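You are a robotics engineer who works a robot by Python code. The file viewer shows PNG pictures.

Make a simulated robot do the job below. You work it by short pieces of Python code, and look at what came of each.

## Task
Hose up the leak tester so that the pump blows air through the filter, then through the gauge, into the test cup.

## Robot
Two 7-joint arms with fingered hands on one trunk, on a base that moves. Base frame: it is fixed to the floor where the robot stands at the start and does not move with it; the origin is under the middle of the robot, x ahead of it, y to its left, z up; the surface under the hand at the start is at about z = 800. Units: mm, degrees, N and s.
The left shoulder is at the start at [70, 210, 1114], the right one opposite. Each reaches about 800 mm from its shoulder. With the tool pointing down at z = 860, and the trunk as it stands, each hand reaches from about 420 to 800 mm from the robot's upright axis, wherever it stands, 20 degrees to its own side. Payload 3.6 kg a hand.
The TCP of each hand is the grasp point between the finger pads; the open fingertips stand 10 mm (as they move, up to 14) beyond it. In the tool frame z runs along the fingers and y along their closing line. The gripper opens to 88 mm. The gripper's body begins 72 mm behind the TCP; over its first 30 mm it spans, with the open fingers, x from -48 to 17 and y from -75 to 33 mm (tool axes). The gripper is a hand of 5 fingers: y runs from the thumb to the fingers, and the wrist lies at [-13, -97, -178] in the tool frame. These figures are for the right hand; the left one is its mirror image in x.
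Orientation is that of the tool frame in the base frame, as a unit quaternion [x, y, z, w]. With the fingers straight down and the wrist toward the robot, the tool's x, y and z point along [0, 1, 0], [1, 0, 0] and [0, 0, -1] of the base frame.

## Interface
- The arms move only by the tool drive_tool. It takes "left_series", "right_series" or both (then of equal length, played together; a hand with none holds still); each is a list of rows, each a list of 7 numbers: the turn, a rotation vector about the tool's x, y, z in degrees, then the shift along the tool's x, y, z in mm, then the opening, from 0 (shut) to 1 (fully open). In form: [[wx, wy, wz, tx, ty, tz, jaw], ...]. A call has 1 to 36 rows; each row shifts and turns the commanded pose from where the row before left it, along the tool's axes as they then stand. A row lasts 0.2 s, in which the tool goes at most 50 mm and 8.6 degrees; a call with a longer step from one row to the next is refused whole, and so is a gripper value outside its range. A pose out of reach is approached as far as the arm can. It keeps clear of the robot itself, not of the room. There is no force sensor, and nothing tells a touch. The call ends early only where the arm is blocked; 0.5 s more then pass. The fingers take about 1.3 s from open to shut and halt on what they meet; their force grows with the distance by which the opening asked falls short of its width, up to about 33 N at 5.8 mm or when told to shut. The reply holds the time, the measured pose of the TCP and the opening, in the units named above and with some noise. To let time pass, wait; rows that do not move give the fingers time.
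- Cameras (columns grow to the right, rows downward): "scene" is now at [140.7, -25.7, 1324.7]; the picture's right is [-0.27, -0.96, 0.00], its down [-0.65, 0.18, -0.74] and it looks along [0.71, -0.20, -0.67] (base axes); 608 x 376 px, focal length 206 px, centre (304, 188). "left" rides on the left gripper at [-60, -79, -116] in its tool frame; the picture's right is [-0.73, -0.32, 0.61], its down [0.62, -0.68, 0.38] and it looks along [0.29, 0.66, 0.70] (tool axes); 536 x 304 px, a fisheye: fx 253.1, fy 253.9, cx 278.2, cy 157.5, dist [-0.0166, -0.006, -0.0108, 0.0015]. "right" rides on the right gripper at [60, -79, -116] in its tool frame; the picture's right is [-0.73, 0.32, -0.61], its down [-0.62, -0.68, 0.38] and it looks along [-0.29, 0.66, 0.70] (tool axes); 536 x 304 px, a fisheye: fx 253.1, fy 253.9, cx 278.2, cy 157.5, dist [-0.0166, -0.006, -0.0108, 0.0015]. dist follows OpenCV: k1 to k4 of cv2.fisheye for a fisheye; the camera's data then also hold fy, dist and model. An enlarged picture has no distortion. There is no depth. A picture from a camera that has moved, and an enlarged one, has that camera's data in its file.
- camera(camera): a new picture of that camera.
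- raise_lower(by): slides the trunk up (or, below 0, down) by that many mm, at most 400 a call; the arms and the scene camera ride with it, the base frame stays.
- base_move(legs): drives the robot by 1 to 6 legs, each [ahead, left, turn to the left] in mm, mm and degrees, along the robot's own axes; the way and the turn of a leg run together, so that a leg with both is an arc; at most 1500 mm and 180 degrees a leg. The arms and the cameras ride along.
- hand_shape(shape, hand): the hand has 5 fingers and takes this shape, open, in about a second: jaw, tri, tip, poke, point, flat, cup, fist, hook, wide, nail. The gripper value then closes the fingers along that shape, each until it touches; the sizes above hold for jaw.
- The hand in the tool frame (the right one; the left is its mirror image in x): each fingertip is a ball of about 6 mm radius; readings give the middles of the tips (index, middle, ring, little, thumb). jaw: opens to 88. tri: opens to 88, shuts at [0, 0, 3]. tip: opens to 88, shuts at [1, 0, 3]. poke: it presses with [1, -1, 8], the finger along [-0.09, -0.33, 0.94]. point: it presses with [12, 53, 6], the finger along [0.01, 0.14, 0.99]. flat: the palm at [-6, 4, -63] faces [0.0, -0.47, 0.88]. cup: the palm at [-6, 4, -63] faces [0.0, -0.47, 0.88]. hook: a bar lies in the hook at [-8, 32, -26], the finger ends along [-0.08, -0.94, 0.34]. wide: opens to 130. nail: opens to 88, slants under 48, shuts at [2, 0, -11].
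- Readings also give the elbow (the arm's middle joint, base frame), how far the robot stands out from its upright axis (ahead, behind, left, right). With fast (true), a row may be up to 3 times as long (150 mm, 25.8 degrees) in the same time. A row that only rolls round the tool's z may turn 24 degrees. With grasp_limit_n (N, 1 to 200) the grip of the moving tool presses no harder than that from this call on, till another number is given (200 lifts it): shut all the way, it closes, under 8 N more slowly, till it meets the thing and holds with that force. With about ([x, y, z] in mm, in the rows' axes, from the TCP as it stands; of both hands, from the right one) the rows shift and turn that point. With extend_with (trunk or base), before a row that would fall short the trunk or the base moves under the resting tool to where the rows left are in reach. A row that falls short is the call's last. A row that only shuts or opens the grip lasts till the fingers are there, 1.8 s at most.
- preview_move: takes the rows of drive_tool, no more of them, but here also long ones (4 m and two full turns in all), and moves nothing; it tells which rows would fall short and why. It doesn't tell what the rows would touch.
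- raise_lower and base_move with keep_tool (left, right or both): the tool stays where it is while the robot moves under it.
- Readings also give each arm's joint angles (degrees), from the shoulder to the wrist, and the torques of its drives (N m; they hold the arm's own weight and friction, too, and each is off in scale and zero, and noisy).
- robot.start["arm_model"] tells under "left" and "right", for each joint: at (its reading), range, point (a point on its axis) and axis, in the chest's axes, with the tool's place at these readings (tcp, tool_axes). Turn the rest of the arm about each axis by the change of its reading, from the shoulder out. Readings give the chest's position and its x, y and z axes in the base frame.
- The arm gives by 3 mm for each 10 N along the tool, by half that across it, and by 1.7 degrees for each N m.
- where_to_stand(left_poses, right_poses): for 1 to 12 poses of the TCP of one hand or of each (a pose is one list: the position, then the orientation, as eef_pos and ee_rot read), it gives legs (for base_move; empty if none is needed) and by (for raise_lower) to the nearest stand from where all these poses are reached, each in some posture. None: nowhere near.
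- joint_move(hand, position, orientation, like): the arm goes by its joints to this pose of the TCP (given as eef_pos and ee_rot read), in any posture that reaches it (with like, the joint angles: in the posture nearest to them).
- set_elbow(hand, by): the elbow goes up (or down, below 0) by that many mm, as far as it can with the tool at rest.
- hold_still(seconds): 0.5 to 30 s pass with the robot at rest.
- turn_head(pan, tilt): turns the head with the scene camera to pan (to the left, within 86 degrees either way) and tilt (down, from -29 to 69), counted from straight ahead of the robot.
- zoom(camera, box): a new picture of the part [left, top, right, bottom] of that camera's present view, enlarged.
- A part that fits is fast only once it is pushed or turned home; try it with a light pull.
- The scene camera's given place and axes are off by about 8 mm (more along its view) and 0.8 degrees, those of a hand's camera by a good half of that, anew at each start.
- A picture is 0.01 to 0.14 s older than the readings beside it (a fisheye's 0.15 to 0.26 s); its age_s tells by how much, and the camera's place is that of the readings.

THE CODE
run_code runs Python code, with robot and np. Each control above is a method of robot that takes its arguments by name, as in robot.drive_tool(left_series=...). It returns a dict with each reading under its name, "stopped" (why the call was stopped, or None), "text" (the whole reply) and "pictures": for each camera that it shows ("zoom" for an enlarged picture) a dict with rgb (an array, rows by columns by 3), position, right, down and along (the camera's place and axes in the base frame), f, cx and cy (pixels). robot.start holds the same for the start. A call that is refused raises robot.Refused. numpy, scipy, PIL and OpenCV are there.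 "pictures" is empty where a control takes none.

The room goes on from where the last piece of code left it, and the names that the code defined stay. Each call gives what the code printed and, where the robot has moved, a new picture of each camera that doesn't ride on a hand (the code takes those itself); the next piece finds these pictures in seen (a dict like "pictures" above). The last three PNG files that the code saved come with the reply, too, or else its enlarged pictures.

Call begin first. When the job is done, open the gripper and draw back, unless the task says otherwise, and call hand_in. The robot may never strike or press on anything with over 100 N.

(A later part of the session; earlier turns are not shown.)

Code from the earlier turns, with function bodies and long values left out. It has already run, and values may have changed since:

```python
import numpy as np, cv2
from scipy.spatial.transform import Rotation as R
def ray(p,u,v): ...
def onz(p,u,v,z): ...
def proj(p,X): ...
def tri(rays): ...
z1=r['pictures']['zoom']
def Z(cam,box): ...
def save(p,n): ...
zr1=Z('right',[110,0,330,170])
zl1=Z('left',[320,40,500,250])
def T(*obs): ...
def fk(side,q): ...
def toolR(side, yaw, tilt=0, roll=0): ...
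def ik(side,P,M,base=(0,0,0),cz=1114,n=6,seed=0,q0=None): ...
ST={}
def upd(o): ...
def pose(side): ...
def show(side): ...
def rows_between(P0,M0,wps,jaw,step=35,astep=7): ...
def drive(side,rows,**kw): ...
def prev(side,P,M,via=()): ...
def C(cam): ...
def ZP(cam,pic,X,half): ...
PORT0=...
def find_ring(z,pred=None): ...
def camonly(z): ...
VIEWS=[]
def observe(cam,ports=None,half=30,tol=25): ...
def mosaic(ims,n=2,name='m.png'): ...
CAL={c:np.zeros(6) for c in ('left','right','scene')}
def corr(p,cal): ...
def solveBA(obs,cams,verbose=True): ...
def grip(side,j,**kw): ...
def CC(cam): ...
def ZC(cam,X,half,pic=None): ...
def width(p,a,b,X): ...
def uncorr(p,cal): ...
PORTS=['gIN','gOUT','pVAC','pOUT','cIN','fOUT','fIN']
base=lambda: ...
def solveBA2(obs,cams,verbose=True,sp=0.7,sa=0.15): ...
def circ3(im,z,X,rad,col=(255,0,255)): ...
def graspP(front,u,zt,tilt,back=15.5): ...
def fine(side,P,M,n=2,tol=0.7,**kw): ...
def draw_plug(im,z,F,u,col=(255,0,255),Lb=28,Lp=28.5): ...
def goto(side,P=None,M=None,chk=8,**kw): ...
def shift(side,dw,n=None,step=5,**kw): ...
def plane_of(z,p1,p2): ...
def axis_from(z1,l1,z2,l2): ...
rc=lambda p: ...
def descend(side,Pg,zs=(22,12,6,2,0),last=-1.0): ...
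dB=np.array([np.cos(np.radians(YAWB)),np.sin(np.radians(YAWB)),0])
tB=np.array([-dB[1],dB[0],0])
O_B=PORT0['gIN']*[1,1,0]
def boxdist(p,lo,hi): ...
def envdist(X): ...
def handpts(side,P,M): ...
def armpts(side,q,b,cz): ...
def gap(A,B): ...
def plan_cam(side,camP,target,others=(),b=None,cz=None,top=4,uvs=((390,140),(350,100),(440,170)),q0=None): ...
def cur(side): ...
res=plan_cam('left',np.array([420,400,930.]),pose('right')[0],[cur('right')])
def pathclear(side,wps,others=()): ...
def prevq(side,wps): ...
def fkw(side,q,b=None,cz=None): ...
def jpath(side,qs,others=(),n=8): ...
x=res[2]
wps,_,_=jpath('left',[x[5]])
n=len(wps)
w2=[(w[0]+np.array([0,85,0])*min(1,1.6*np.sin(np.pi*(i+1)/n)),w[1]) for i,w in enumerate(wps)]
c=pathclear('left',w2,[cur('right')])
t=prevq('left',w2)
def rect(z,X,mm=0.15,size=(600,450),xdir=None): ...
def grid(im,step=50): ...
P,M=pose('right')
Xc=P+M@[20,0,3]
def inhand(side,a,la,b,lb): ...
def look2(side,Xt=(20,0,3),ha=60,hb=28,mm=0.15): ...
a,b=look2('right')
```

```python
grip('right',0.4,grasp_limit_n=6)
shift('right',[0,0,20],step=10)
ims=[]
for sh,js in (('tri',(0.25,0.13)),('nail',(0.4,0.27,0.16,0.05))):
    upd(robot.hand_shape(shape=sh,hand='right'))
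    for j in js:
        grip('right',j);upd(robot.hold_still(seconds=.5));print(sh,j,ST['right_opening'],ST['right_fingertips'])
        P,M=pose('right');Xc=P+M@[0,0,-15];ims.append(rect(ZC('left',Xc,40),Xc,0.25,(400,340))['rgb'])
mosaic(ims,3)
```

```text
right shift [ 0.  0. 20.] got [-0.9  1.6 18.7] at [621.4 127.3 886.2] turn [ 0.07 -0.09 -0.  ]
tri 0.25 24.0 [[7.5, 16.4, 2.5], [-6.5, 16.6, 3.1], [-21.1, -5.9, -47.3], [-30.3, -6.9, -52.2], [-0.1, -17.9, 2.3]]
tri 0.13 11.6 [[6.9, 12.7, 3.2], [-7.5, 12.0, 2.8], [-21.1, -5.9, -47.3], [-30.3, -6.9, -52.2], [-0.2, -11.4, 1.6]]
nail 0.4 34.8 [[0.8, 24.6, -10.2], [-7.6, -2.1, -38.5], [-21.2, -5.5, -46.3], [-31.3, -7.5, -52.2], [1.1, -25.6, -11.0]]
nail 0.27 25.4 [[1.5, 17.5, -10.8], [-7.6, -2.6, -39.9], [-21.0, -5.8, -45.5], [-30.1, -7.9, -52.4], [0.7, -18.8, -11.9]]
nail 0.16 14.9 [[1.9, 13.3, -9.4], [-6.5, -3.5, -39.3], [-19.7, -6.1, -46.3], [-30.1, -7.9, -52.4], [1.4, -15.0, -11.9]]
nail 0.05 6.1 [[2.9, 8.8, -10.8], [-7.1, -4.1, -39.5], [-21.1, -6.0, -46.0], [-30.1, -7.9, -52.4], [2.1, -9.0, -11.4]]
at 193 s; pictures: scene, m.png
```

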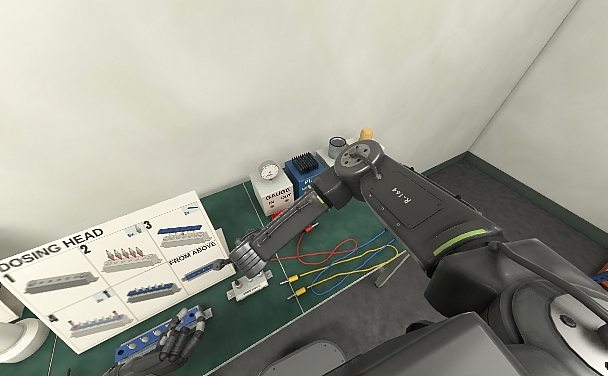

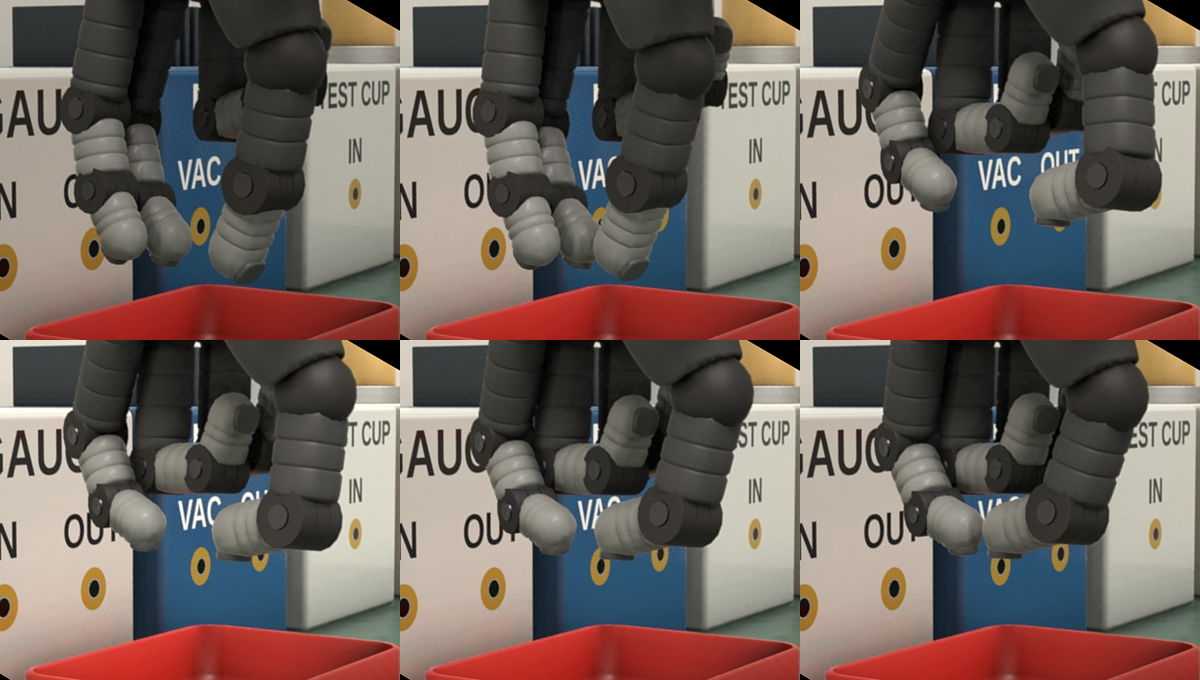

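```python
grip('right',0.3);upd(robot.hand_shape(shape='tri',hand='right'));grip('right',0.26)
def topview(z,Xc,zp=808,mm=0.2,size=(500,500)):
    # orthographic view of plane z=zp: up=+x, left=+y
    A=np.c_[z['right'],z['down'],z['along']].T;K=np.array([[z['f'],0,z['cx']],[0,z['f'],z['cy']],[0,0,1]])
    O=np.array([Xc[0]+mm*size[1]/2,Xc[1]+mm*size[0]/2,zp]);e1=np.array([0,-mm,0]);e2=np.array([-mm,0,0])
    H=K@A@np.c_[e1,e2,O-z['position']]
    return dict(rgb=cv2.warpPerspective(z['rgb'],H,size,flags=cv2.INTER_CUBIC|cv2.WARP_INVERSE_MAP),W=lambda u,v:O+e1*u+e2*v)
X=np.array([620,135,808.]);z=ZC('right',X,65);tv=topview(z,X);save(tv,'a.png');save(z,'b.png')
```

```text
at 196 s; pictures: scene, a.png, b.png
```

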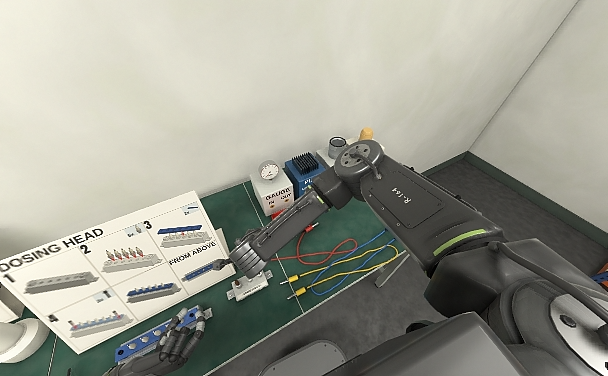

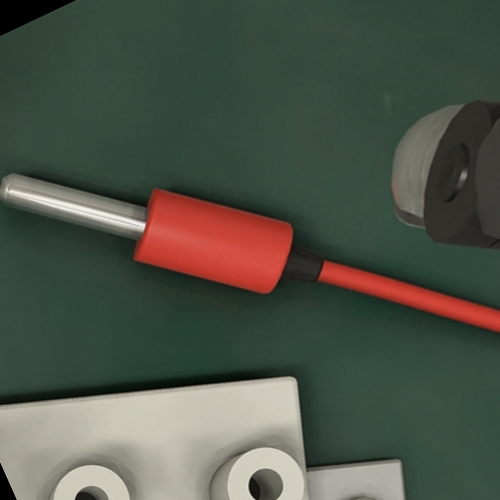

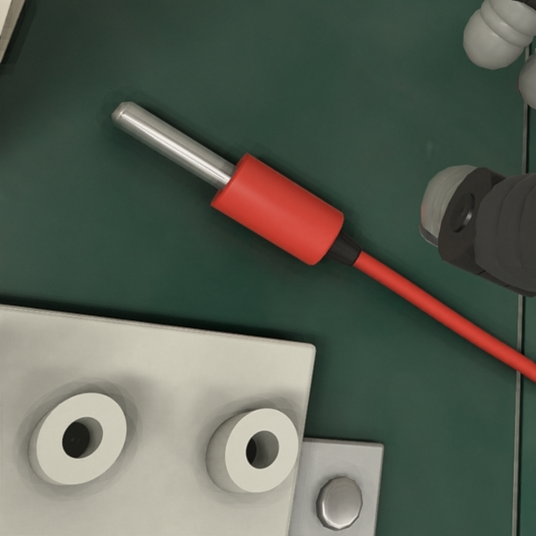

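```python
V=lambda i:corr(VIEWS[i]['pic'],CAL[VIEWS[i]['cam']])
FB=lambda X:np.array([(X-O_B)@dB,(X-O_B)@tB,X[2]])
X,e=T((V(1),191,25),(V(11),296,36),(V(6),44,88),(V(14),455,21));print('dial centre',FB(X),e,'R',width(V(11),(268,36),(324,36),X)/2)
for k in PORTS: print(k,FB(PORT0[k]))
zz1=corr(z1,CAL['scene']);zzr=corr(zr1,CAL['right']);zzl=corr(zl1,CAL['left'])
X,e=T((zz1,369,69),(zzr,409,295),(V(1),358,52));print('cup top',FB(X),e,width(zz1,(338,69),(401,69),X)/2)
X,e=T((zz1,490,41),(zzr,486,364),(V(1),403,70));print('filter top',FB(X),e)
X,e=T((zz1,318,176),(zzr,309,306),(zzl,234,42));print('pump TR',FB(X),e)
X,e=T((zz1,287,139),(zzr,313,268),(zzl,193,33));print('fin front right top',FB(X),e)
X,e=T((zz1,220,148),(zzr,251,228),(zzl,113,81));print('fin front left top',FB(X),e)
for roll in (10,15,25):
  for b in [(169,123,0),(169,200,0),(200,200,-15)]:
    print(roll,b,ik('right',PORT0['gIN']-17*dB,toolR('right',5.8,5,roll),b,1285,n=1,q0=[70,20,-110,80,60,-70,150])[0])
```

```text
dial centre [ 43.86 -29.14 979.87] [2.9 0.6 1.6 1.1] R 33.82245034518504
gIN [  0.     0.   851.31]
gOUT [ -0.19 -59.89 851.47]
pVAC [  -0.4  -147.87  851.71]
pOUT [  -0.38 -207.77  851.71]
cIN [  -0.17 -325.92  851.64]
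fOUT [  -0.27 -443.99  851.8 ]
fIN [  -0.22 -503.99  851.74]
cup top [  67.54 -325.52  991.38] [1.8 2.4 2.6] 34.17076700965066
filter top [  61.27 -466.91  997.12] [8.3 6.4 4.6]
pump TR [   0.37 -238.02  922.52] [5.6 3.9 2.8]
fin front right top [  27.18 -215.7   953.54] [2.4 1.4 1.5]
fin front left top [  47.71 -138.89  947.63] [ 9.4 17.5 20.3]
10 (169, 123, 0) (np.float64(0.0), 8, array([  75.,    0., -122.,   43.,   79.,  -73.,  140.]), array([ 360., -185.,  -93.]))
10 (169, 200, 0) (np.float64(0.0), 11, array([  77.,   13., -122.,   54.,   75.,  -70.,  140.]), array([ 362., -252.,  -82.]))
10 (200, 200, -15) (np.float64(0.0), 8, array([  71.,   -7., -116.,   38.,   69.,  -73.,  130.]), array([ 349., -144., -107.]))
15 (169, 123, 0) (np.float64(0.0), 11, array([  75.,    4., -119.,   46.,   80.,  -70.,  139.]), array([ 362., -204.,  -90.]))
15 (169, 200, 0) (np.float64(0.0), 13, array([  77.,   16., -118.,   55.,   75.,  -68.,  137.]), array([ 359., -268.,  -83.]))
15 (200, 200, -15) (np.float64(0.0), 11, array([  72.,   -5., -115.,   40.,   73.,  -70.,  128.]), array([ 353., -159., -103.]))
25 (169, 123, 0) (np.float64(0.0), 16, array([  74.,   10., -112.,   51.,   80.,  -65.,  135.]), array([ 360., -239.,  -93.]))
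25 (169, 200, 0) (np.float64(0.0), 17, array([  74.,   21., -110.,   57.,   78.,  -64.,  131.]), array([ 349., -296.,  -89.]))
25 (200, 200, -15) (np.float64(0.0), 15, array([  72.,    1., -109.,   43.,   77.,  -66.,  123.]), array([ 356., -185., -104.]))
at 196 s; pictures: none, as the robot has not moved
```

```python
F=tv['W'](144,224);u=tv['W'](0,188)-tv['W'](283,259)
Pg,yaw=graspP(F,u,810,4,back=16);Mg=toolR('right',yaw,4);print(F,Pg,yaw,pathclear('right',[(Pg+[0,0,25],Mg)],[cur('left')]))
goto('right',Pg+[0,0,28],Mg,step=15)
descend('right',Pg,zs=(18,9,4,0),last=-1.5)
a0=ZC('right',Pg+[0,10,0],60)
grip('right',0.0,grasp_limit_n=10);upd(robot.hold_still(seconds=.5));print(pose('right')[0],ST['right_opening'],ST['right_fingertips'],ST['right_joint torques'])
shift('right',[0,0,14],step=4);upd(robot.hold_still(seconds=2));print(ST['right_opening'],ST['right_fingertips'])
a,b=look2('right');mosaic([a['rgb'],b['rgb']])
```

```text
[625.2 156.2 808. ] [621.26 140.48 810.  ] 75.91612912865195 (-14, 55)
right at [621.4 140.9 838.8] err [0.14 0.42 0.8 ] ang [ 0.15 -0.1   0.02] q [71.3, 8.2, -121.0, 93.8, 28.7, -75.0, 127.6] open 22.0
18 [ 0.24  0.02 17.6 ] [16.38, -0.38, 4.02, 1.55] 22.0
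9 [-1.06 -1.58  8.1 ] [15.9, -0.48, 3.64, 1.34] 22.0
4 [-1.46  0.12  4.5 ] [16.19, -0.68, 3.73, 1.19] 22.0
0 [ 2.34 -0.18  0.8 ] [15.59, -0.81, 3.52, 1.37] 22.3
last [2.34 0.32 0.4 ] [15.15, -0.52, 3.29, 1.03] [[7.0, 17.6, 3.3], [-6.6, 17.4, 3.1], [-21.1, -6.0, -46.0], [-31.3, -6.8, -52.8], [-0.5, -17.8, 3.0]]
[623.7 140.6 810. ] 10.3 [[7.5, 10.4, 3.0], [-7.1, 11.0, 2.9], [-21.1, -6.3, -52.2], [-29.3, -6.1, -56.6], [-0.1, -11.2, 2.7]] [14.94, -0.76, 3.67, 1.57, -0.27, -0.05, 0.05]
right shift [ 0.  0. 14.] got [-0.9  0.5 11.3] at [622.8 141.1 821.3] turn [0.02 0.16 0.01]
10.3 [[7.7, 11.1, 2.4], [-7.1, 11.0, 2.9], [-22.5, -4.4, -55.3], [-31.3, -5.1, -59.0], [-0.1, -11.2, 2.7]]
at 209 s; pictures: scene, m.png
```

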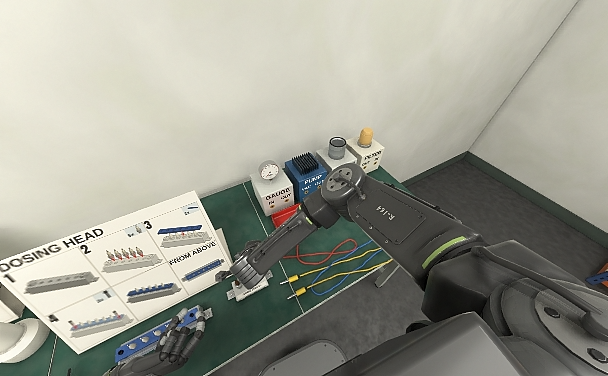

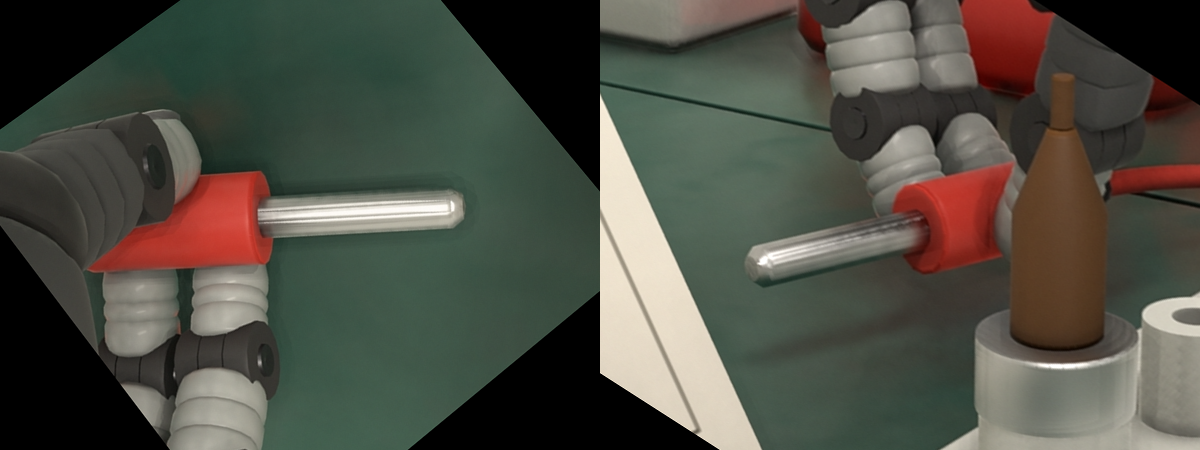

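```python
Mi=toolR('right',5.8,4,15);Pp=PORT0['gIN']-dB*90+[0,0,8]
wps=[([630,125,865],Mg),([660,70,868],toolR('right',45,4,10)),(Pp,Mi)]
print(prevq('right',wps),pathclear('right',wps[1:],[cur('left')]))
for P_,M_ in wps:
    goto('right',P_,M_,step=10,astep=3)
    if ST['right_opening']<6: print('lost');break
upd(robot.hold_still(seconds=.5))
a,b=look2('right',(35,0,3),ha=70,hb=28,mm=0.2);mosaic([a['rgb'],b['rgb']])
```

```text
every row is in reach (-14, 63)
right at [630.4 125.5 866.2] err [0.4 0.5 1.2] ang [-0.2   0.36 -0.06] q [75.7, 11.9, -119.8, 98.8, 31.7, -75.5, 125.5] open 10.2
right at [658.5  69.8 867.6] err [-1.5 -0.2 -0.4] ang [-0.07 -0.05 -0.02] q [81.0, 13.9, -121.2, 91.1, 54.4, -73.5, 139.7] open 10.0
right at [697.5  16.4 858.9] err [ 1.06 -0.53 -0.41] ang [ 0.21  0.24 -0.03] q [80.8, 14.5, -120.8, 75.7, 74.2, -73.4, 156.2] open 10.0
at 217 s; pictures: scene, m.png
```

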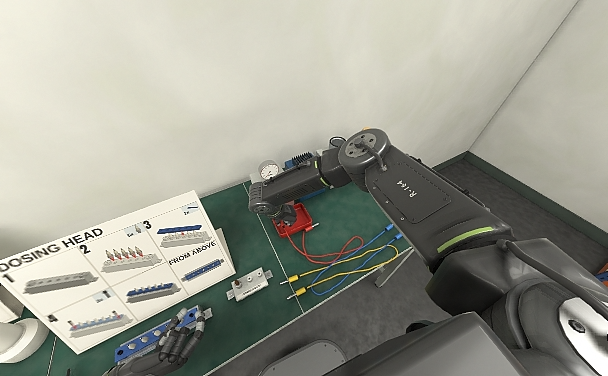

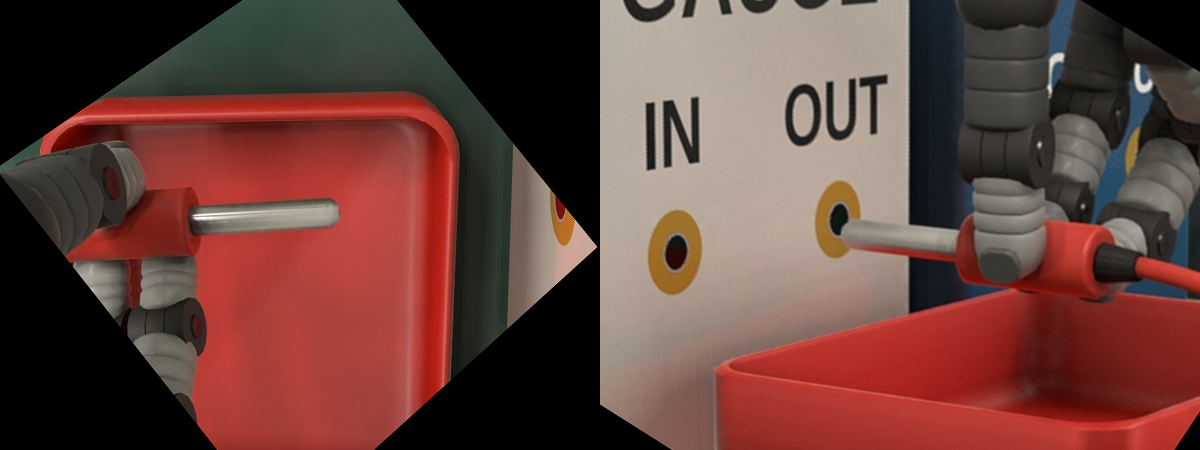

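```python
from scipy.ndimage import map_coordinates,gaussian_filter
RP=3.15
def projN(z,X):
    c=(X-z['position'])@np.c_[z['right'],z['down'],z['along']];return z['cx']+z['f']*c[...,0]/c[...,2],z['cy']+z['f']*c[...,1]/c[...,2]
def fit_pin(z,tip,u,s0=-26,s1=-4,rng=3.5):
    v=tip-z['position'];n=np.cross(u,v);n/=np.linalg.norm(n)
    ss=np.arange(s0,s1+.01,.5);h=.05;tt=np.arange(-rng-RP-1.5,rng+RP+1.5,h)
    X=tip+ss[:,None,None]*u+tt[None,:,None]*n;U,Vv=projN(z,X)
    I=np.stack([map_coordinates(z['rgb'][...,c].astype(float),[Vv,U],order=1,mode='nearest') for c in range(3)],-1)
    G=gaussian_filter(I,(1,2.5,0),order=(0,1,0));G=np.sqrt(np.linalg.norm(G,axis=2))
    offs=np.arange(-rng,rng+.01,.1);w=(ss-s0)/(s1-s0);best=(-1,)
    A,B=np.meshgrid(offs,offs,indexing='ij');line=A[...,None]*(1-w)+B[...,None]*w;ii=np.arange(len(ss))
    for r in (RP-.15,RP,RP+.15):
        e1=G[ii,np.round((line+r-tt[0])/h).astype(int)].mean(-1);e2=G[ii,np.round((line-r-tt[0])/h).astype(int)].mean(-1);S=e1*e2
        k=np.unravel_index(S.argmax(),S.shape)
        if S[k]>best[0]: best=(S[k],offs[k[0]],offs[k[1]],r)
    p0=tip+s0*u+best[1]*n;p1=tip+s1*u+best[2]*n
    return [tuple(proj(z,p1)),tuple(proj(z,p0))],best
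def tip_along(z,tip,u,rng=4):
    v=tip-z['position'];n=np.cross(u,v);n/=np.linalg.norm(n);ss=np.arange(-rng,rng,.05);tt=np.arange(-1,1.01,.25)
    U,Vv=projN(z,tip+ss[:,None,None]*u+tt[None,:,None]*n)
    I=np.stack([map_coordinates(z['rgb'][...,c].astype(float),[Vv,U],order=1,mode='nearest') for c in range(3)],-1).mean(1)
    G=np.linalg.norm(gaussian_filter(I,(3,0),order=(1,0)),axis=1);k=np.where(G>0.45*G.max())[0][-1]
    while k>0 and G[k-1]>G[k]: k-=1
    return ss[k]
HP={}
def draw_hole(im,z,Xp,col=(0,255,255)):
    for r in (4,9):
        P=np.array([proj(z,Xp+r*(tB*np.cos(t)+np.array([0,0,1])*np.sin(t))) for t in np.linspace(0,2*np.pi,40)]);cv2.polylines(im,[np.round(P*16).astype(np.int32)],True,col,1,cv2.LINE_AA,4)
def measure(side,port=None,ha=70,hb=28,mm=0.2,s0=-26,s1=-4,rng=3.5,along=True,name='m.png',cam2=None):
    upd(robot.hold_still(seconds=.5));P,M=pose(side);oth=cam2 or ('left' if side=='right' else 'right')
    tip=P+M@HP[side][0];u=M@HP[side][1];Xc=tip-8*u if port is None else (tip-30*u+PORT0[port])/2
    za,zb=ZC(side,Xc,ha),ZC(oth,Xc,hb)
    for it in range(2):
        la,ba=fit_pin(za,tip,u,s0,s1,rng if it==0 else 1);lb,bb=fit_pin(zb,tip,u,s0,s1,rng if it==0 else 1)
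        (p1,p0),ang=axis_from(za,la,zb,lb);u=(p1-p0)/np.linalg.norm(p1-p0);tip=p1-s1*u
        if along: tip=tip+u*tip_along(za,tip,u)
    HP[side]=(M.T@(tip-P),M.T@u)
    print('open',ST[side+'_opening'],'stereo',round(ang),'tipH',HP[side][0],'uH',np.round(HP[side][1],3),'yaw,pitch',np.degrees([np.arctan2(u[1],u[0]),np.arcsin(u[2])]),'scores',np.round(ba,2),np.round(bb,2))
    out=dict(tip=tip,u=u,za=za,zb=zb)
    if port:
        rs=[]
        for z in (za,zb):
            b=find_ring(z,proj(z,PORT0[port]))
            if b and b[0]/z['f']*np.linalg.norm(PORT0[port]-z['position'])<8: rs.append(ray(z,*b[1:3]))
        Xp=PORT0[port]
        if len(rs)==2: Xp,e=tri(rs);print('port seen',Xp-PORT0[port],np.round(e,2))
        elif len(rs)==1:
            o,d=rs[0];Xp=o+d*((Xp-o)@d);print('port in one view',Xp-PORT0[port],np.round(d,2))
        out['port']=Xp;e=tip-Xp;print('tip-port (along,left,up)',np.array([e@dB,e@tB,e[2]]))
    ims=[]
    for z,xd in ((za,u),(zb,None)):
        q=rect(z,Xc,mm,xdir=xd);im=q['rgb'];draw_plug(im,q,tip-30*u,u,Lb=29,Lp=30)
        if port: draw_hole(im,q,out['port'])
        ims.append(im)
    mosaic(ims,name=name);return out
HP['right']=inhand('right',a,[(339,212),(192,220.5)],b,[(241,234),(368,245)])
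m=measure('right','gIN',ha=85)
```

```text
stereo angle 63 tip [42.62 -0.81  6.5 ] [44.36 -2.69  6.18] [2.2 2.2] front [12.55 -0.37  4.11] [14.7  -2.43  3.53] [2.1 2.1] len 30.2 u tool [ 1.   -0.01  0.08] world yaw,pitch [ 6.71 -0.42]
open 10.0 stereo 62 tipH [42.62 -0.82  6.3 ] uH [ 1.   -0.03  0.06] yaw,pitch [7.15 0.99] scores [ 6.09 -0.   -0.    3.15] [ 7.49 -0.   -0.    3.15]
port seen [ 1.19 -0.36 -2.82] [1.54 1.54]
tip-port (along,left,up) [-47.65   1.01   7.85]
at 218 s; pictures: scene, m.png
```

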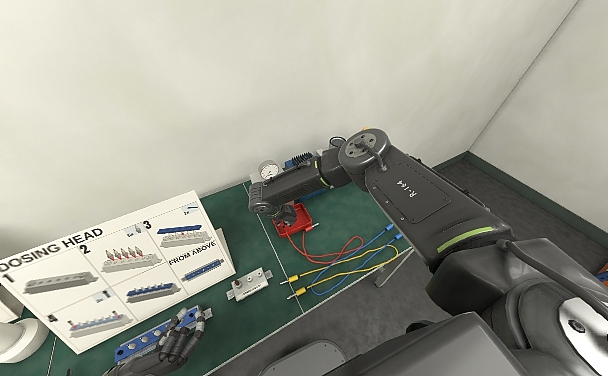

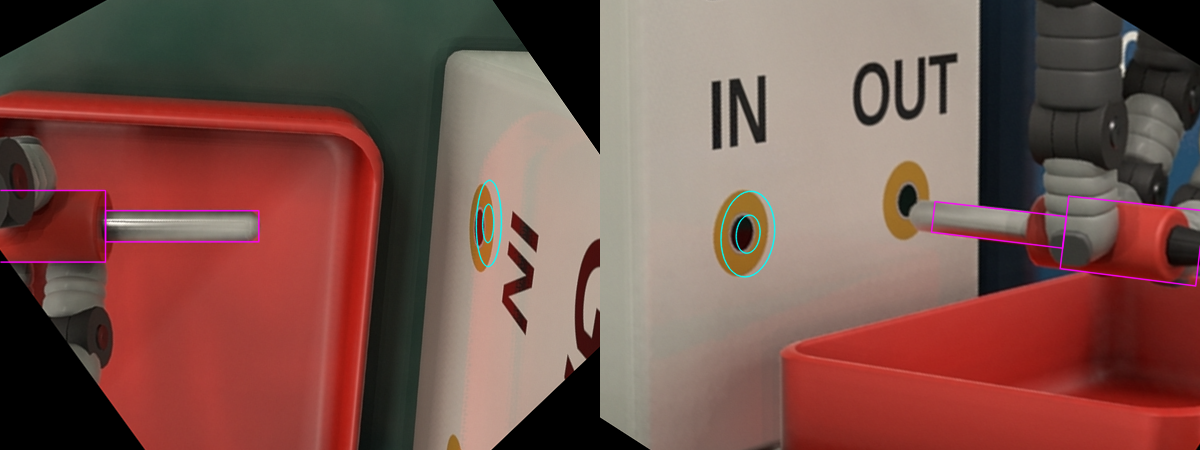

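```python
def measure(side,port=None,ha=70,hb=28,mm=0.15,s0=-26,s1=-4,rng=3.5,along=True,name='m.png',cam2=None,anchor=None,ringtol=9):
    upd(robot.hold_still(seconds=.5));P,M=pose(side);oth=cam2 or ('left' if side=='right' else 'right')
    tip=P+M@HP[side][0];u=M@HP[side][1];Xc=tip-8*u if port is None else (tip-30*u+PORT0[port])/2
    zs=[ZC(side,Xc,ha),ZC(oth,Xc,hb)];sh=[np.zeros(3),np.zeros(3)];seenp=[False,False]
    if port:
        Xp=PORT0[port]
        for i,z in enumerate(zs):
            b=find_ring(z,proj(z,Xp))
            if b and b[0]/z['f']*np.linalg.norm(Xp-z['position'])<ringtol:
                o,d=ray(z,*b[1:3]);sh[i]=Xp-(o+d*((Xp-o)@d));seenp[i]=True
            elif anchor is not None: sh[i]=anchor[i]
            z['position']=z['position']+sh[i]
        print('ring seen',seenp,'shifts',sh)
    za,zb=zs;tip=tip+sh[0]
    for it in range(2):
        la,ba=fit_pin(za,tip,u,s0,s1,rng if it==0 else 1);lb,bb=fit_pin(zb,tip,u,s0,s1,rng if it==0 else 1)
        (p1,p0),ang=axis_from(za,la,zb,lb);u=(p1-p0)/np.linalg.norm(p1-p0);tip=p1-s1*u
        if along: tip=tip+u*tip_along(za,tip,u)
    HP[side]=(M.T@(tip-sh[0]-P),M.T@u)
    print('open',ST[side+'_opening'],'stereo',round(ang),'tipH',HP[side][0],'uH',np.round(HP[side][1],3),'yaw,pitch',np.degrees([np.arctan2(u[1],u[0]),np.arcsin(u[2])]),'scores',np.round([ba[0],bb[0]],1))
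    out=dict(tip=tip,u=u,za=za,zb=zb,sh=sh)
    if port:
        e=tip-PORT0[port];out['e']=np.array([e@dB,e@tB,e[2]]);print('tip-port (along,left,up)',out['e'])
    ims=[]
    for z,xd in ((za,u),(zb,None)):
        q=rect(z,Xc,mm,xdir=xd);im=q['rgb'];draw_plug(im,q,tip-30*u,u,Lb=29,Lp=30)
        if port: draw_hole(im,q,PORT0[port])
        ims.append(im)
    mosaic(ims,name=name);return out
def correct(side,m,along,turn=True,step=5,lat=True):
    # move so that the tip is at 'along' on the port axis, pin parallel to it
    P,M=pose(side);tip=P+M@HP[side][0];e=m['e'];dt=(along-e[0])*dB-(e[1]*tB+[0,0,e[2]])*lat
    Rr=R.align_vectors([dB],[m['u']])[0].as_matrix() if turn else np.eye(3)
    M1=Rr@M;P1=tip+dt-M1@HP[side][0]
    goto(side,P1,M1,step=step,astep=2)
m=measure('right','gIN',ha=85,mm=.2)
correct('right',m,-14)
m=measure('right','gIN',ha=60)
```

```text
ring seen [True, True] shifts [array([0.81, 0.67, 0.07]), array([-1.22, -1.75,  2.54])]
open 10.0 stereo 62 tipH [42.86 -2.75  3.5 ] uH [ 1.   -0.04  0.05] yaw,pitch [7.53 1.33] scores [6.2 8.5]
tip-port (along,left,up) [-45.58   2.24   8.3 ]
right at [729.1  21.  852.1] err [0.54 2.85 0.  ] ang [ 0.14 -0.3   0.14] q [77.6, 9.8, -118.5, 61.5, 77.1, -73.6, 148.0] open 10.0
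ring seen [False, True] shifts [array([0., 0., 0.]), array([-1.29, -1.83,  2.56])]
open 10.0 stereo 61 tipH [44.48 -1.28  5.06] uH [ 1.   -0.03  0.07] yaw,pitch [ 5.66 -0.54] scores [4.5 2.6]
tip-port (along,left,up) [-12.4    1.11  -1.23]
at 221 s; pictures: scene, m.png
```

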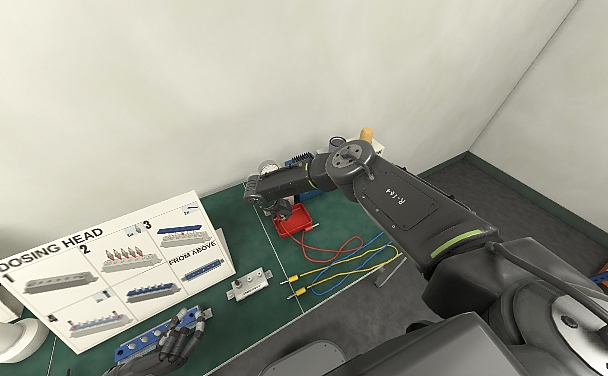

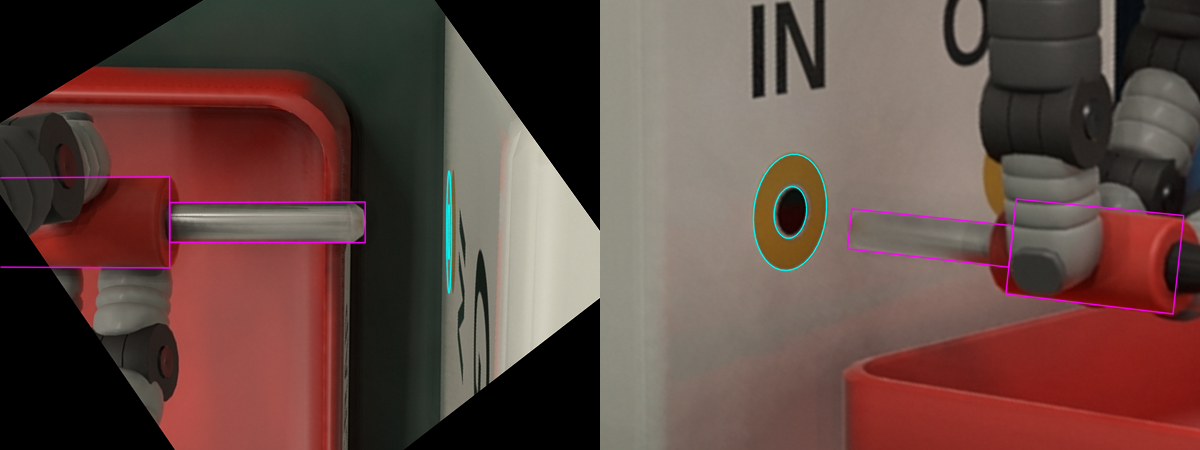

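```python
anch=[np.array([0.81,0.67,0.07]),m['sh'][1]]
q0=rect(m['za'],PORT0['gIN'],0.06,xdir=dB);save(q0,'a.png')
shift('right',7*dB-1.7*tB+[0,0,1.2],step=3)
m=measure('right','gIN',ha=60,anchor=anch)
```

```text
right shift [ 7.14 -0.98  1.2 ] got [ 7.5 -1.  -1.2] at [736.6  19.9 851.3] turn [0. 0. 0.]
ring seen [False, False] shifts [array([0.81, 0.67, 0.07]), array([-1.29, -1.83,  2.56])]
open 10.0 stereo 63 tipH [48.07 -1.6   4.05] uH [ 0.99 -0.01  0.1 ] yaw,pitch [ 5.25 -2.72] scores [5.2 1.3]
tip-port (along,left,up) [-0.71  0.03 -1.04]
at 222 s; pictures: scene, a.png, m.png
```

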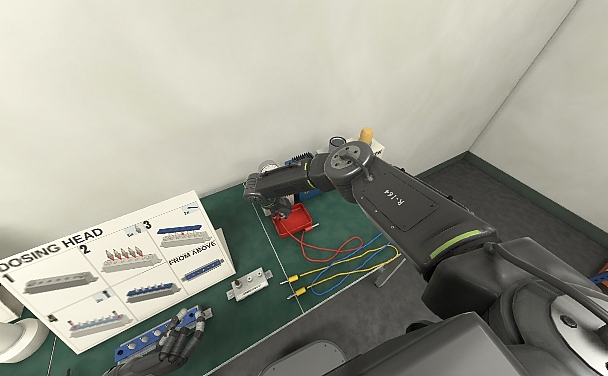

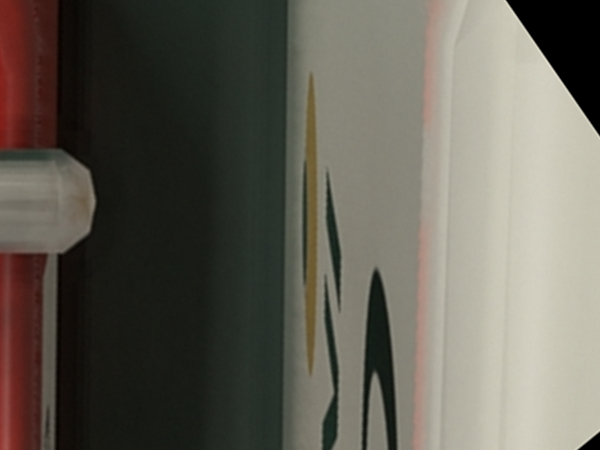

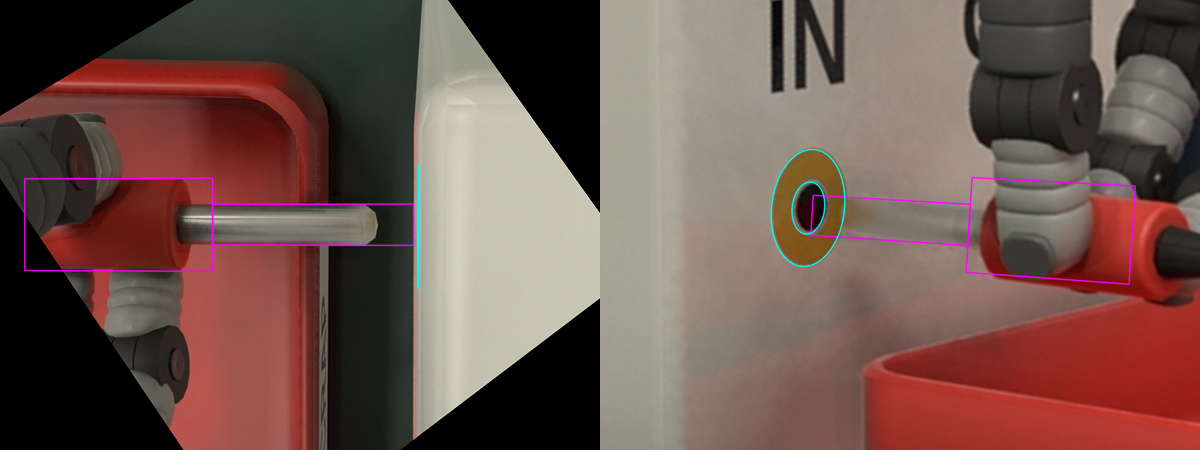

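```python
HP['right']=(np.array([43.7,-1.3,5.0]),np.array([1,-.03,.06])/np.linalg.norm([1,-.03,.06]))
def ideal(side,port,along,anchor,ha=60,hb=22,mm=0.1,cam2=None,name='m.png',gain=1.0):
    oth=cam2 or ('left' if side=='right' else 'right');Xp=PORT0[port];Xc=Xp+dB*(min(along,0)/2-17);ims=[];qs=[]
    for cam,h,sh,xd in ((side,ha,anchor[0],dB),(oth,hb,anchor[1],None)):
        z=ZC(cam,Xc,h);z['position']=z['position']+sh;q=rect(z,Xc,mm,(700,360),xdir=xd);qs.append(q);im=q['rgb'].copy()
        for a0,a1,r in ((along-59,along-30,7),(along-30,along,RP)):
            n=np.cross(dB,Xc-q['position']);n/=np.linalg.norm(n)
            for s in np.linspace(a0,a1,7):
                for sg in (1,-1):
                    p=proj(q,Xp+dB*s+n*sg*r);cv2.circle(im,(int(round(p[0]*16)),int(round(p[1]*16))),20,(0,255,255),-1,cv2.LINE_AA,4)
        for t in np.linspace(0,2*np.pi,12,endpoint=False):
            p=proj(q,Xp+9*(tB*np.cos(t)+np.array([0,0,1])*np.sin(t)));cv2.circle(im,(int(round(p[0]*16)),int(round(p[1]*16))),20,(255,0,255),-1,cv2.LINE_AA,4)
        ims.append(im)
    mosaic(ims,1,name);return qs
anch[0]=np.array([0.7,0.1,0])
qs=ideal('right','gIN',-5.5,anch)
```

```text
at 222 s; pictures: m.png
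```

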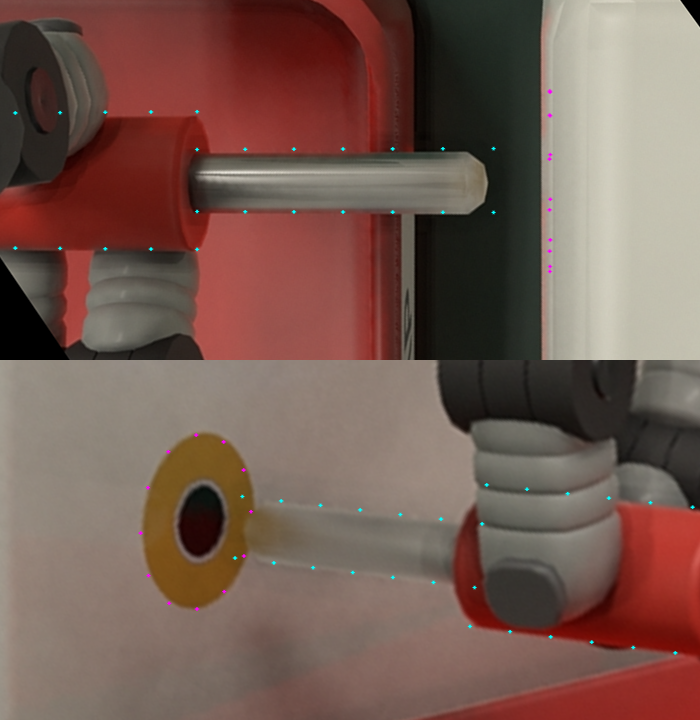

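```python
def push(side,d,step=2,lat=(0,0)):
    shift(side,dB*d+lat[0]*tB+[0,0,lat[1]],step=step);upd(robot.hold_still(seconds=.5));P,M=pose(side);e=P+M@HP[side][0]-PORT0[CURP]
    print('tip by hand',np.array([e@dB,e@tB,e[2]]),'open',ST[side+'_opening'],'tq',ST[side+'_joint torques']);return e@dB
CURP='gIN';print(ST['right_joint torques'])
al=push('right',13)
qs=ideal('right','gIN',al,anch)
```

```text
[20.47, -0.1, 3.4, -1.03, -0.16, -0.24, 0.04]
right shift [12.93  1.31  0.  ] got [12.1 -0.3  2. ] at [748.6  19.8 853.4] turn [0. 0. 0.]
tip by hand [ 6.1  -2.02 -0.21] open 10.0 tq [20.68, 0.21, 3.11, -1.3, -0.28, -0.3, 0.07]
at 225 s; pictures: scene, m.png
```

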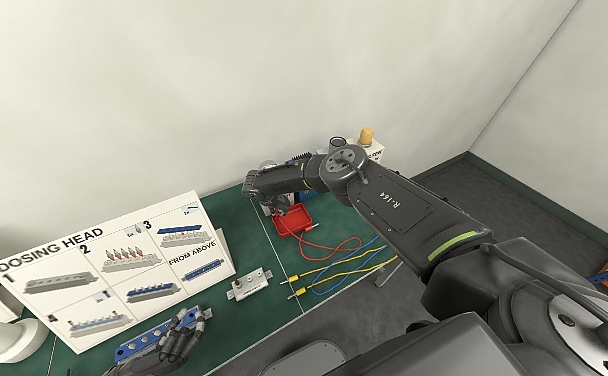

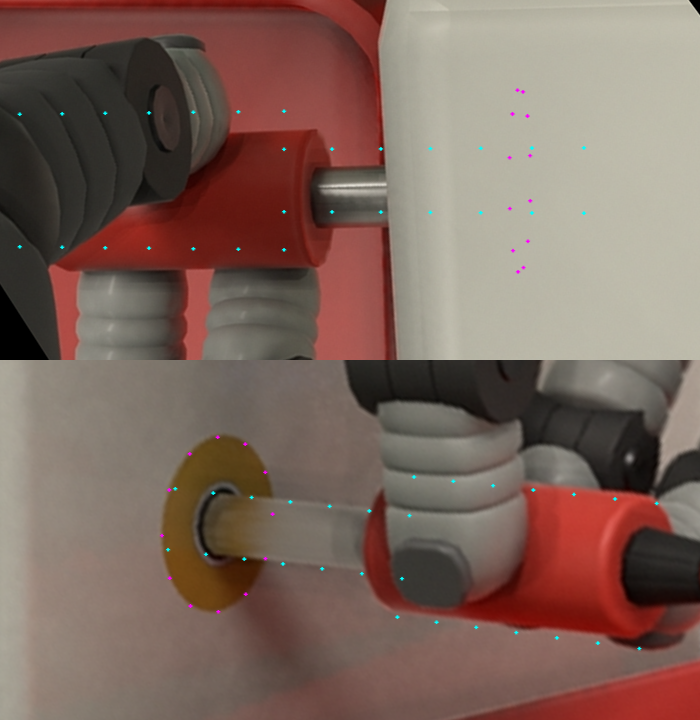

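```python
print(ST['right_fingertips'])
al=push('right',12,lat=(1,-0.7));print(ST['right_fingertips'])
qs=ideal('right','gIN',al,anch,ha=70)
```

```text
[[8.0, 10.3, 2.8], [-7.1, 11.0, 2.9], [-22.5, -4.4, -55.3], [-31.3, -5.1, -59.0], [-0.1, -11.2, 2.7]]
right shift [11.84  2.21 -0.7 ] got [11.8  2.5 -1.5] at [760.4  22.2 852. ] turn [-0.03  0.34  0.04]
tip by hand [18.18 -0.7  -2.07] open 10.0 tq [23.22, -0.34, 3.12, -2.09, -0.67, 0.43, 0.18]
[[8.0, 10.3, 2.8], [-7.1, 11.0, 2.9], [-22.5, -4.4, -55.3], [-31.3, -5.1, -59.0], [-0.1, -11.2, 2.7]]
at 227 s; pictures: scene, m.png
```

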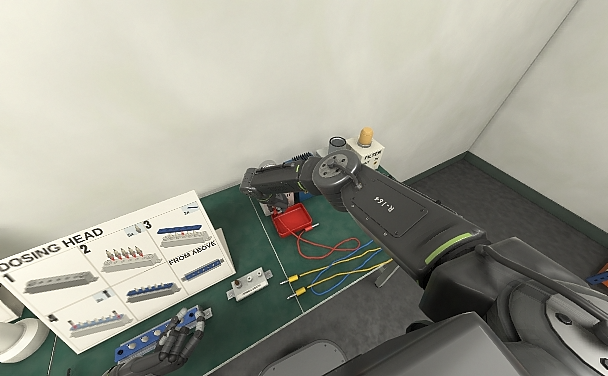

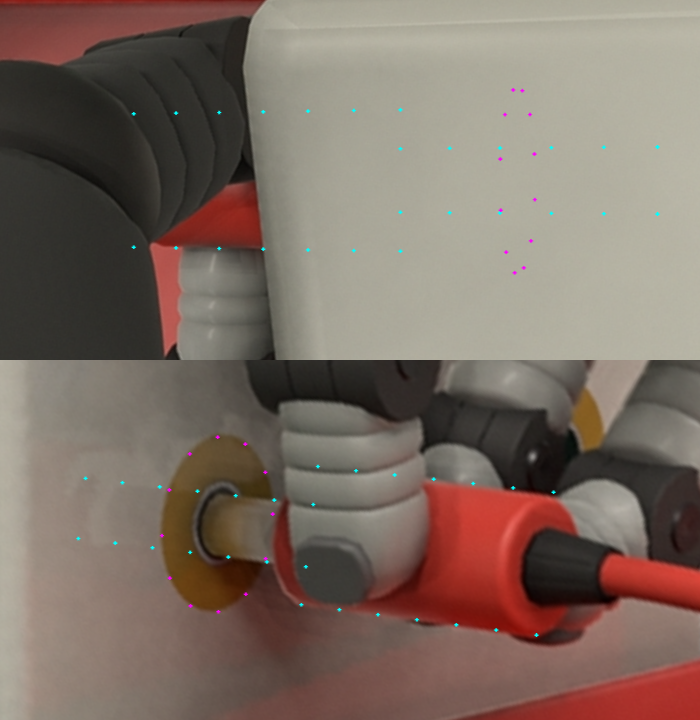

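```python
def force(side,tq0):
    q=np.array(ST[side+'_joint angles']);p0=fkw(side,q)[0];J=np.array([(fkw(side,q+np.eye(7)[i]*.1)[0]-p0)/np.radians(.1)/1000 for i in range(7)])
    W=1/np.array([.5,.4,.3,.3,.06,.06,.05]);F=np.linalg.lstsq(J*W[:,None],(np.array(ST[side+'_joint torques'])-tq0)*W,rcond=None)[0]
    return np.array([F@dB,F@tB,F[2]])
tq0=np.array([20.9,0.1,3.25,-1.3,-0.22,-0.27,0.05]);print(force('right',tq0))
ims=[]
for i in range(2):
    al=push('right',4);print(force('right',tq0),ST['right_fingertips'])
    qs=ideal('right','gIN',al,anch,ha=70);ims.append(qs[1]['rgb'])
mosaic(ims,1,'a.png')
```

```text
[ 4.32  0.55 -0.23]
right shift [3.98 0.4  0.  ] got [3.  0.1 1. ] at [763.5  22.3 852.9] turn [-0.11  0.14 -0.21]
tip by hand [20.98 -0.96 -1.2 ] open 9.9 tq [25.06, 0.03, 3.28, -2.82, -1.02, 0.84, 0.29]
[7.2  0.44 0.48] [[8.0, 10.3, 2.8], [-8.3, 10.8, 3.1], [-22.5, -4.4, -55.3], [-31.3, -5.1, -59.0], [-2.0, -11.3, 2.1]]
right shift [3.98 0.4  0.  ] got [ 5.9  1.1 -0.5] at [769.2  23.5 852.4] turn [0. 0. 0.]
tip by hand [26.78 -0.28 -1.42] open 9.2 tq [23.55, 0.07, 2.76, -2.34, -0.69, 0.29, 0.21]
[ 3.94 -0.18  0.47] [[6.7, 9.1, 2.3], [-8.0, 8.8, 2.0], [-22.5, -4.4, -55.3], [-31.3, -5.1, -59.0], [0.6, -8.1, 1.4]]
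at 230 s; pictures: scene, m.png, a.png
```

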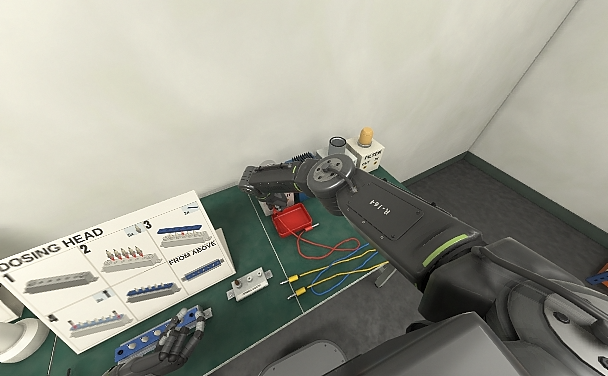

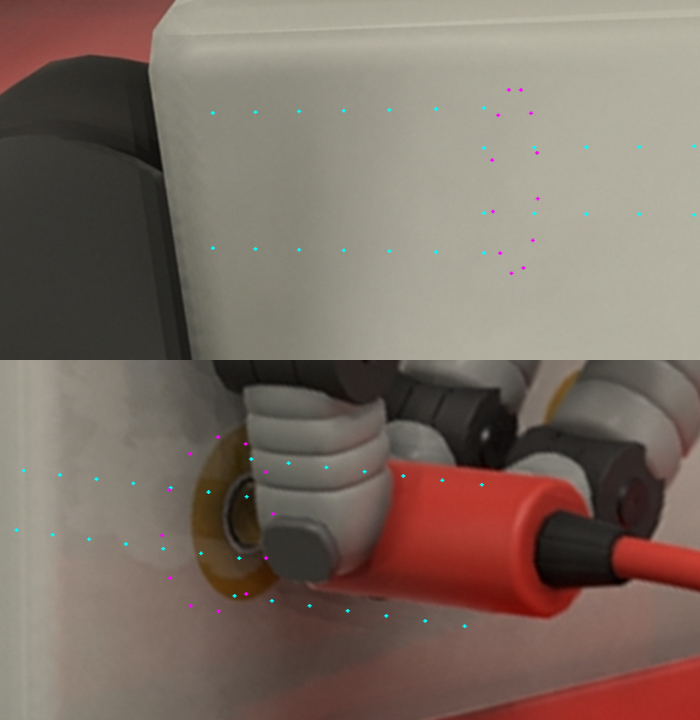

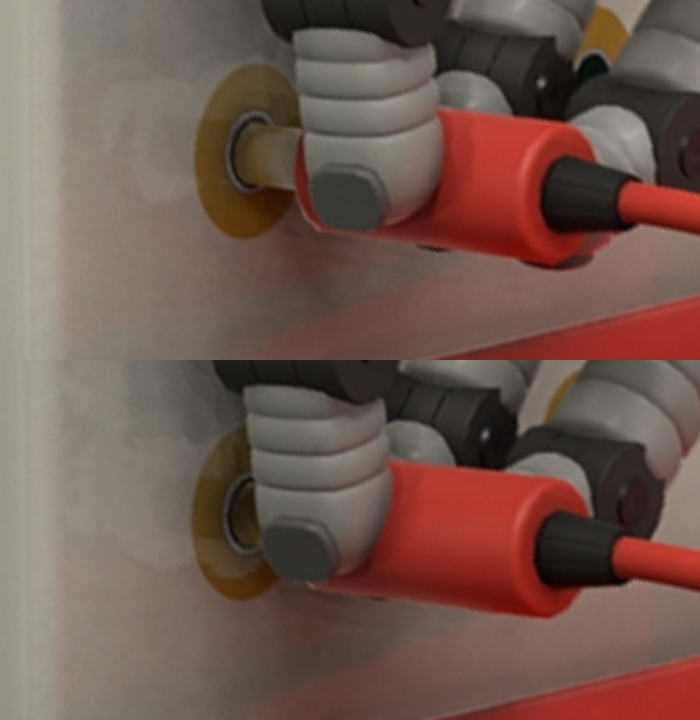

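```python
shift('right',-dB*3,step=3)
grip('right',0.27)
shift('right',[0,0,28],step=7)
Mp=toolR('right',5.8,25,15)
goto('right',PORT0['gIN']-dB*65+[0,0,30],Mp,step=10,astep=4)
upd(robot.hand_shape(shape='tip',hand='right'));grip('right',0.25)
def anchored(cam,port,X,half):
    z=ZC(cam,X,half);b=find_ring(z,proj(z,PORT0[port]))
    if b and b[0]/z['f']*np.linalg.norm(PORT0[port]-z['position'])<9:
        o,d=ray(z,*b[1:3]);sh=PORT0[port]-(o+d*((PORT0[port]-o)@d));z['position']=z['position']+sh;print(cam,'anchored',sh)
    return z
Xc=PORT0['gIN']-dB*25
a=rect(ZC('right',Xc,60),Xc,0.12,(700,360),xdir=dB);b=rect(ZC('left',Xc,24),Xc,0.12,(700,360));mosaic([a['rgb'],b['rgb']],1)
```

```text
right shift [-2.98 -0.3  -0.  ] got [-1.3  0.2  1.4] at [767.7  23.8 853.9] turn [ 0.11 -0.01  0.12]
right shift [ 0.  0. 28.] got [-0.9  0.3 26.8] at [766.2  23.1 880.8] turn [0. 0. 0.]
right at [724.1  17.8 881.2] err [ 2.78 -1.66 -0.11] ang [0.13 0.42 0.35] q [71.6, 21.9, -106.4, 85.9, 44.6, -80.8, 173.2] open 23.5
at 238 s; pictures: scene, m.png
```

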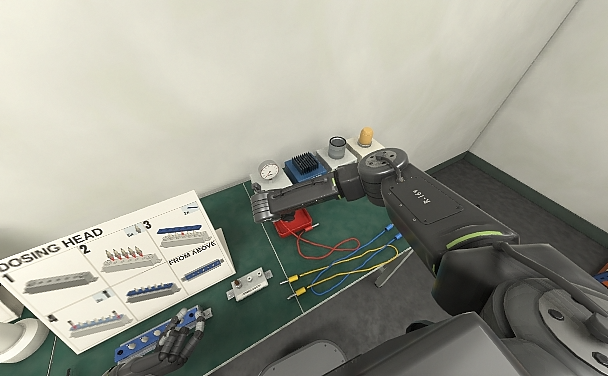

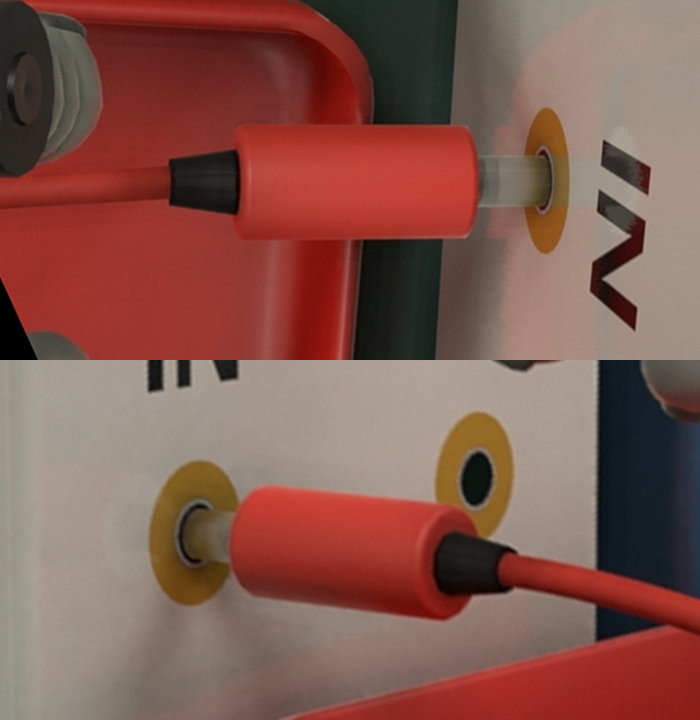

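```python
Mp=toolR('right',5.8,15,28);TIPC={'right':np.array([1,0,2.8]),'left':np.array([-1,0,2.8])}
def axisP(side,port,s,M,off=(0,0)): return PORT0[port]+dB*s+tB*off[0]+[0,0,off[1]]-M@TIPC[side]
Pq=axisP('right','gIN',-48,Mp)
print(prevq('right',[(Pq-Mp[:,2]*25,Mp),(Pq,Mp),(Pq+dB*15,Mp)]))
goto('right',Pq-Mp[:,2]*22,Mp,step=8,astep=3)
goto('right',Pq,Mp,step=5);fine('right',Pq,Mp,n=3)
def two(side,port,s=-25,ha=60,hb=26,mm=0.13,name='m.png',cam2=None):
    oth=cam2 or ('left' if side=='right' else 'right');Xc=PORT0[port]+dB*s
    a=rect(ZC(side,Xc,ha),Xc,mm,(700,360),xdir=dB);b=rect(ZC(oth,Xc,hb),Xc,mm,(700,360));mosaic([a['rgb'],b['rgb']],1,name);return a,b
a,b=two('right','gIN',-30)
```

```text
every row is in reach
right at [730.9  10.2 873.5] err [-1.11  0.84  1.26] ang [ 0.21 -0.66 -0.52] q [70.0, 27.2, -100.4, 81.5, 57.2, -69.7, 157.5] open 23.0
right at [735.7  19.  852.2] err [-0.96 -0.87 -1.27] ang [-0.25  0.24  0.14] q [68.0, 23.7, -100.3, 75.5, 57.2, -68.1, 155.3] open 23.0
right fine [735.7  20.3 852.4] [-0.96  0.43 -1.07] [0.13 0.04 0.01]
at 245 s; pictures: scene, m.png
```

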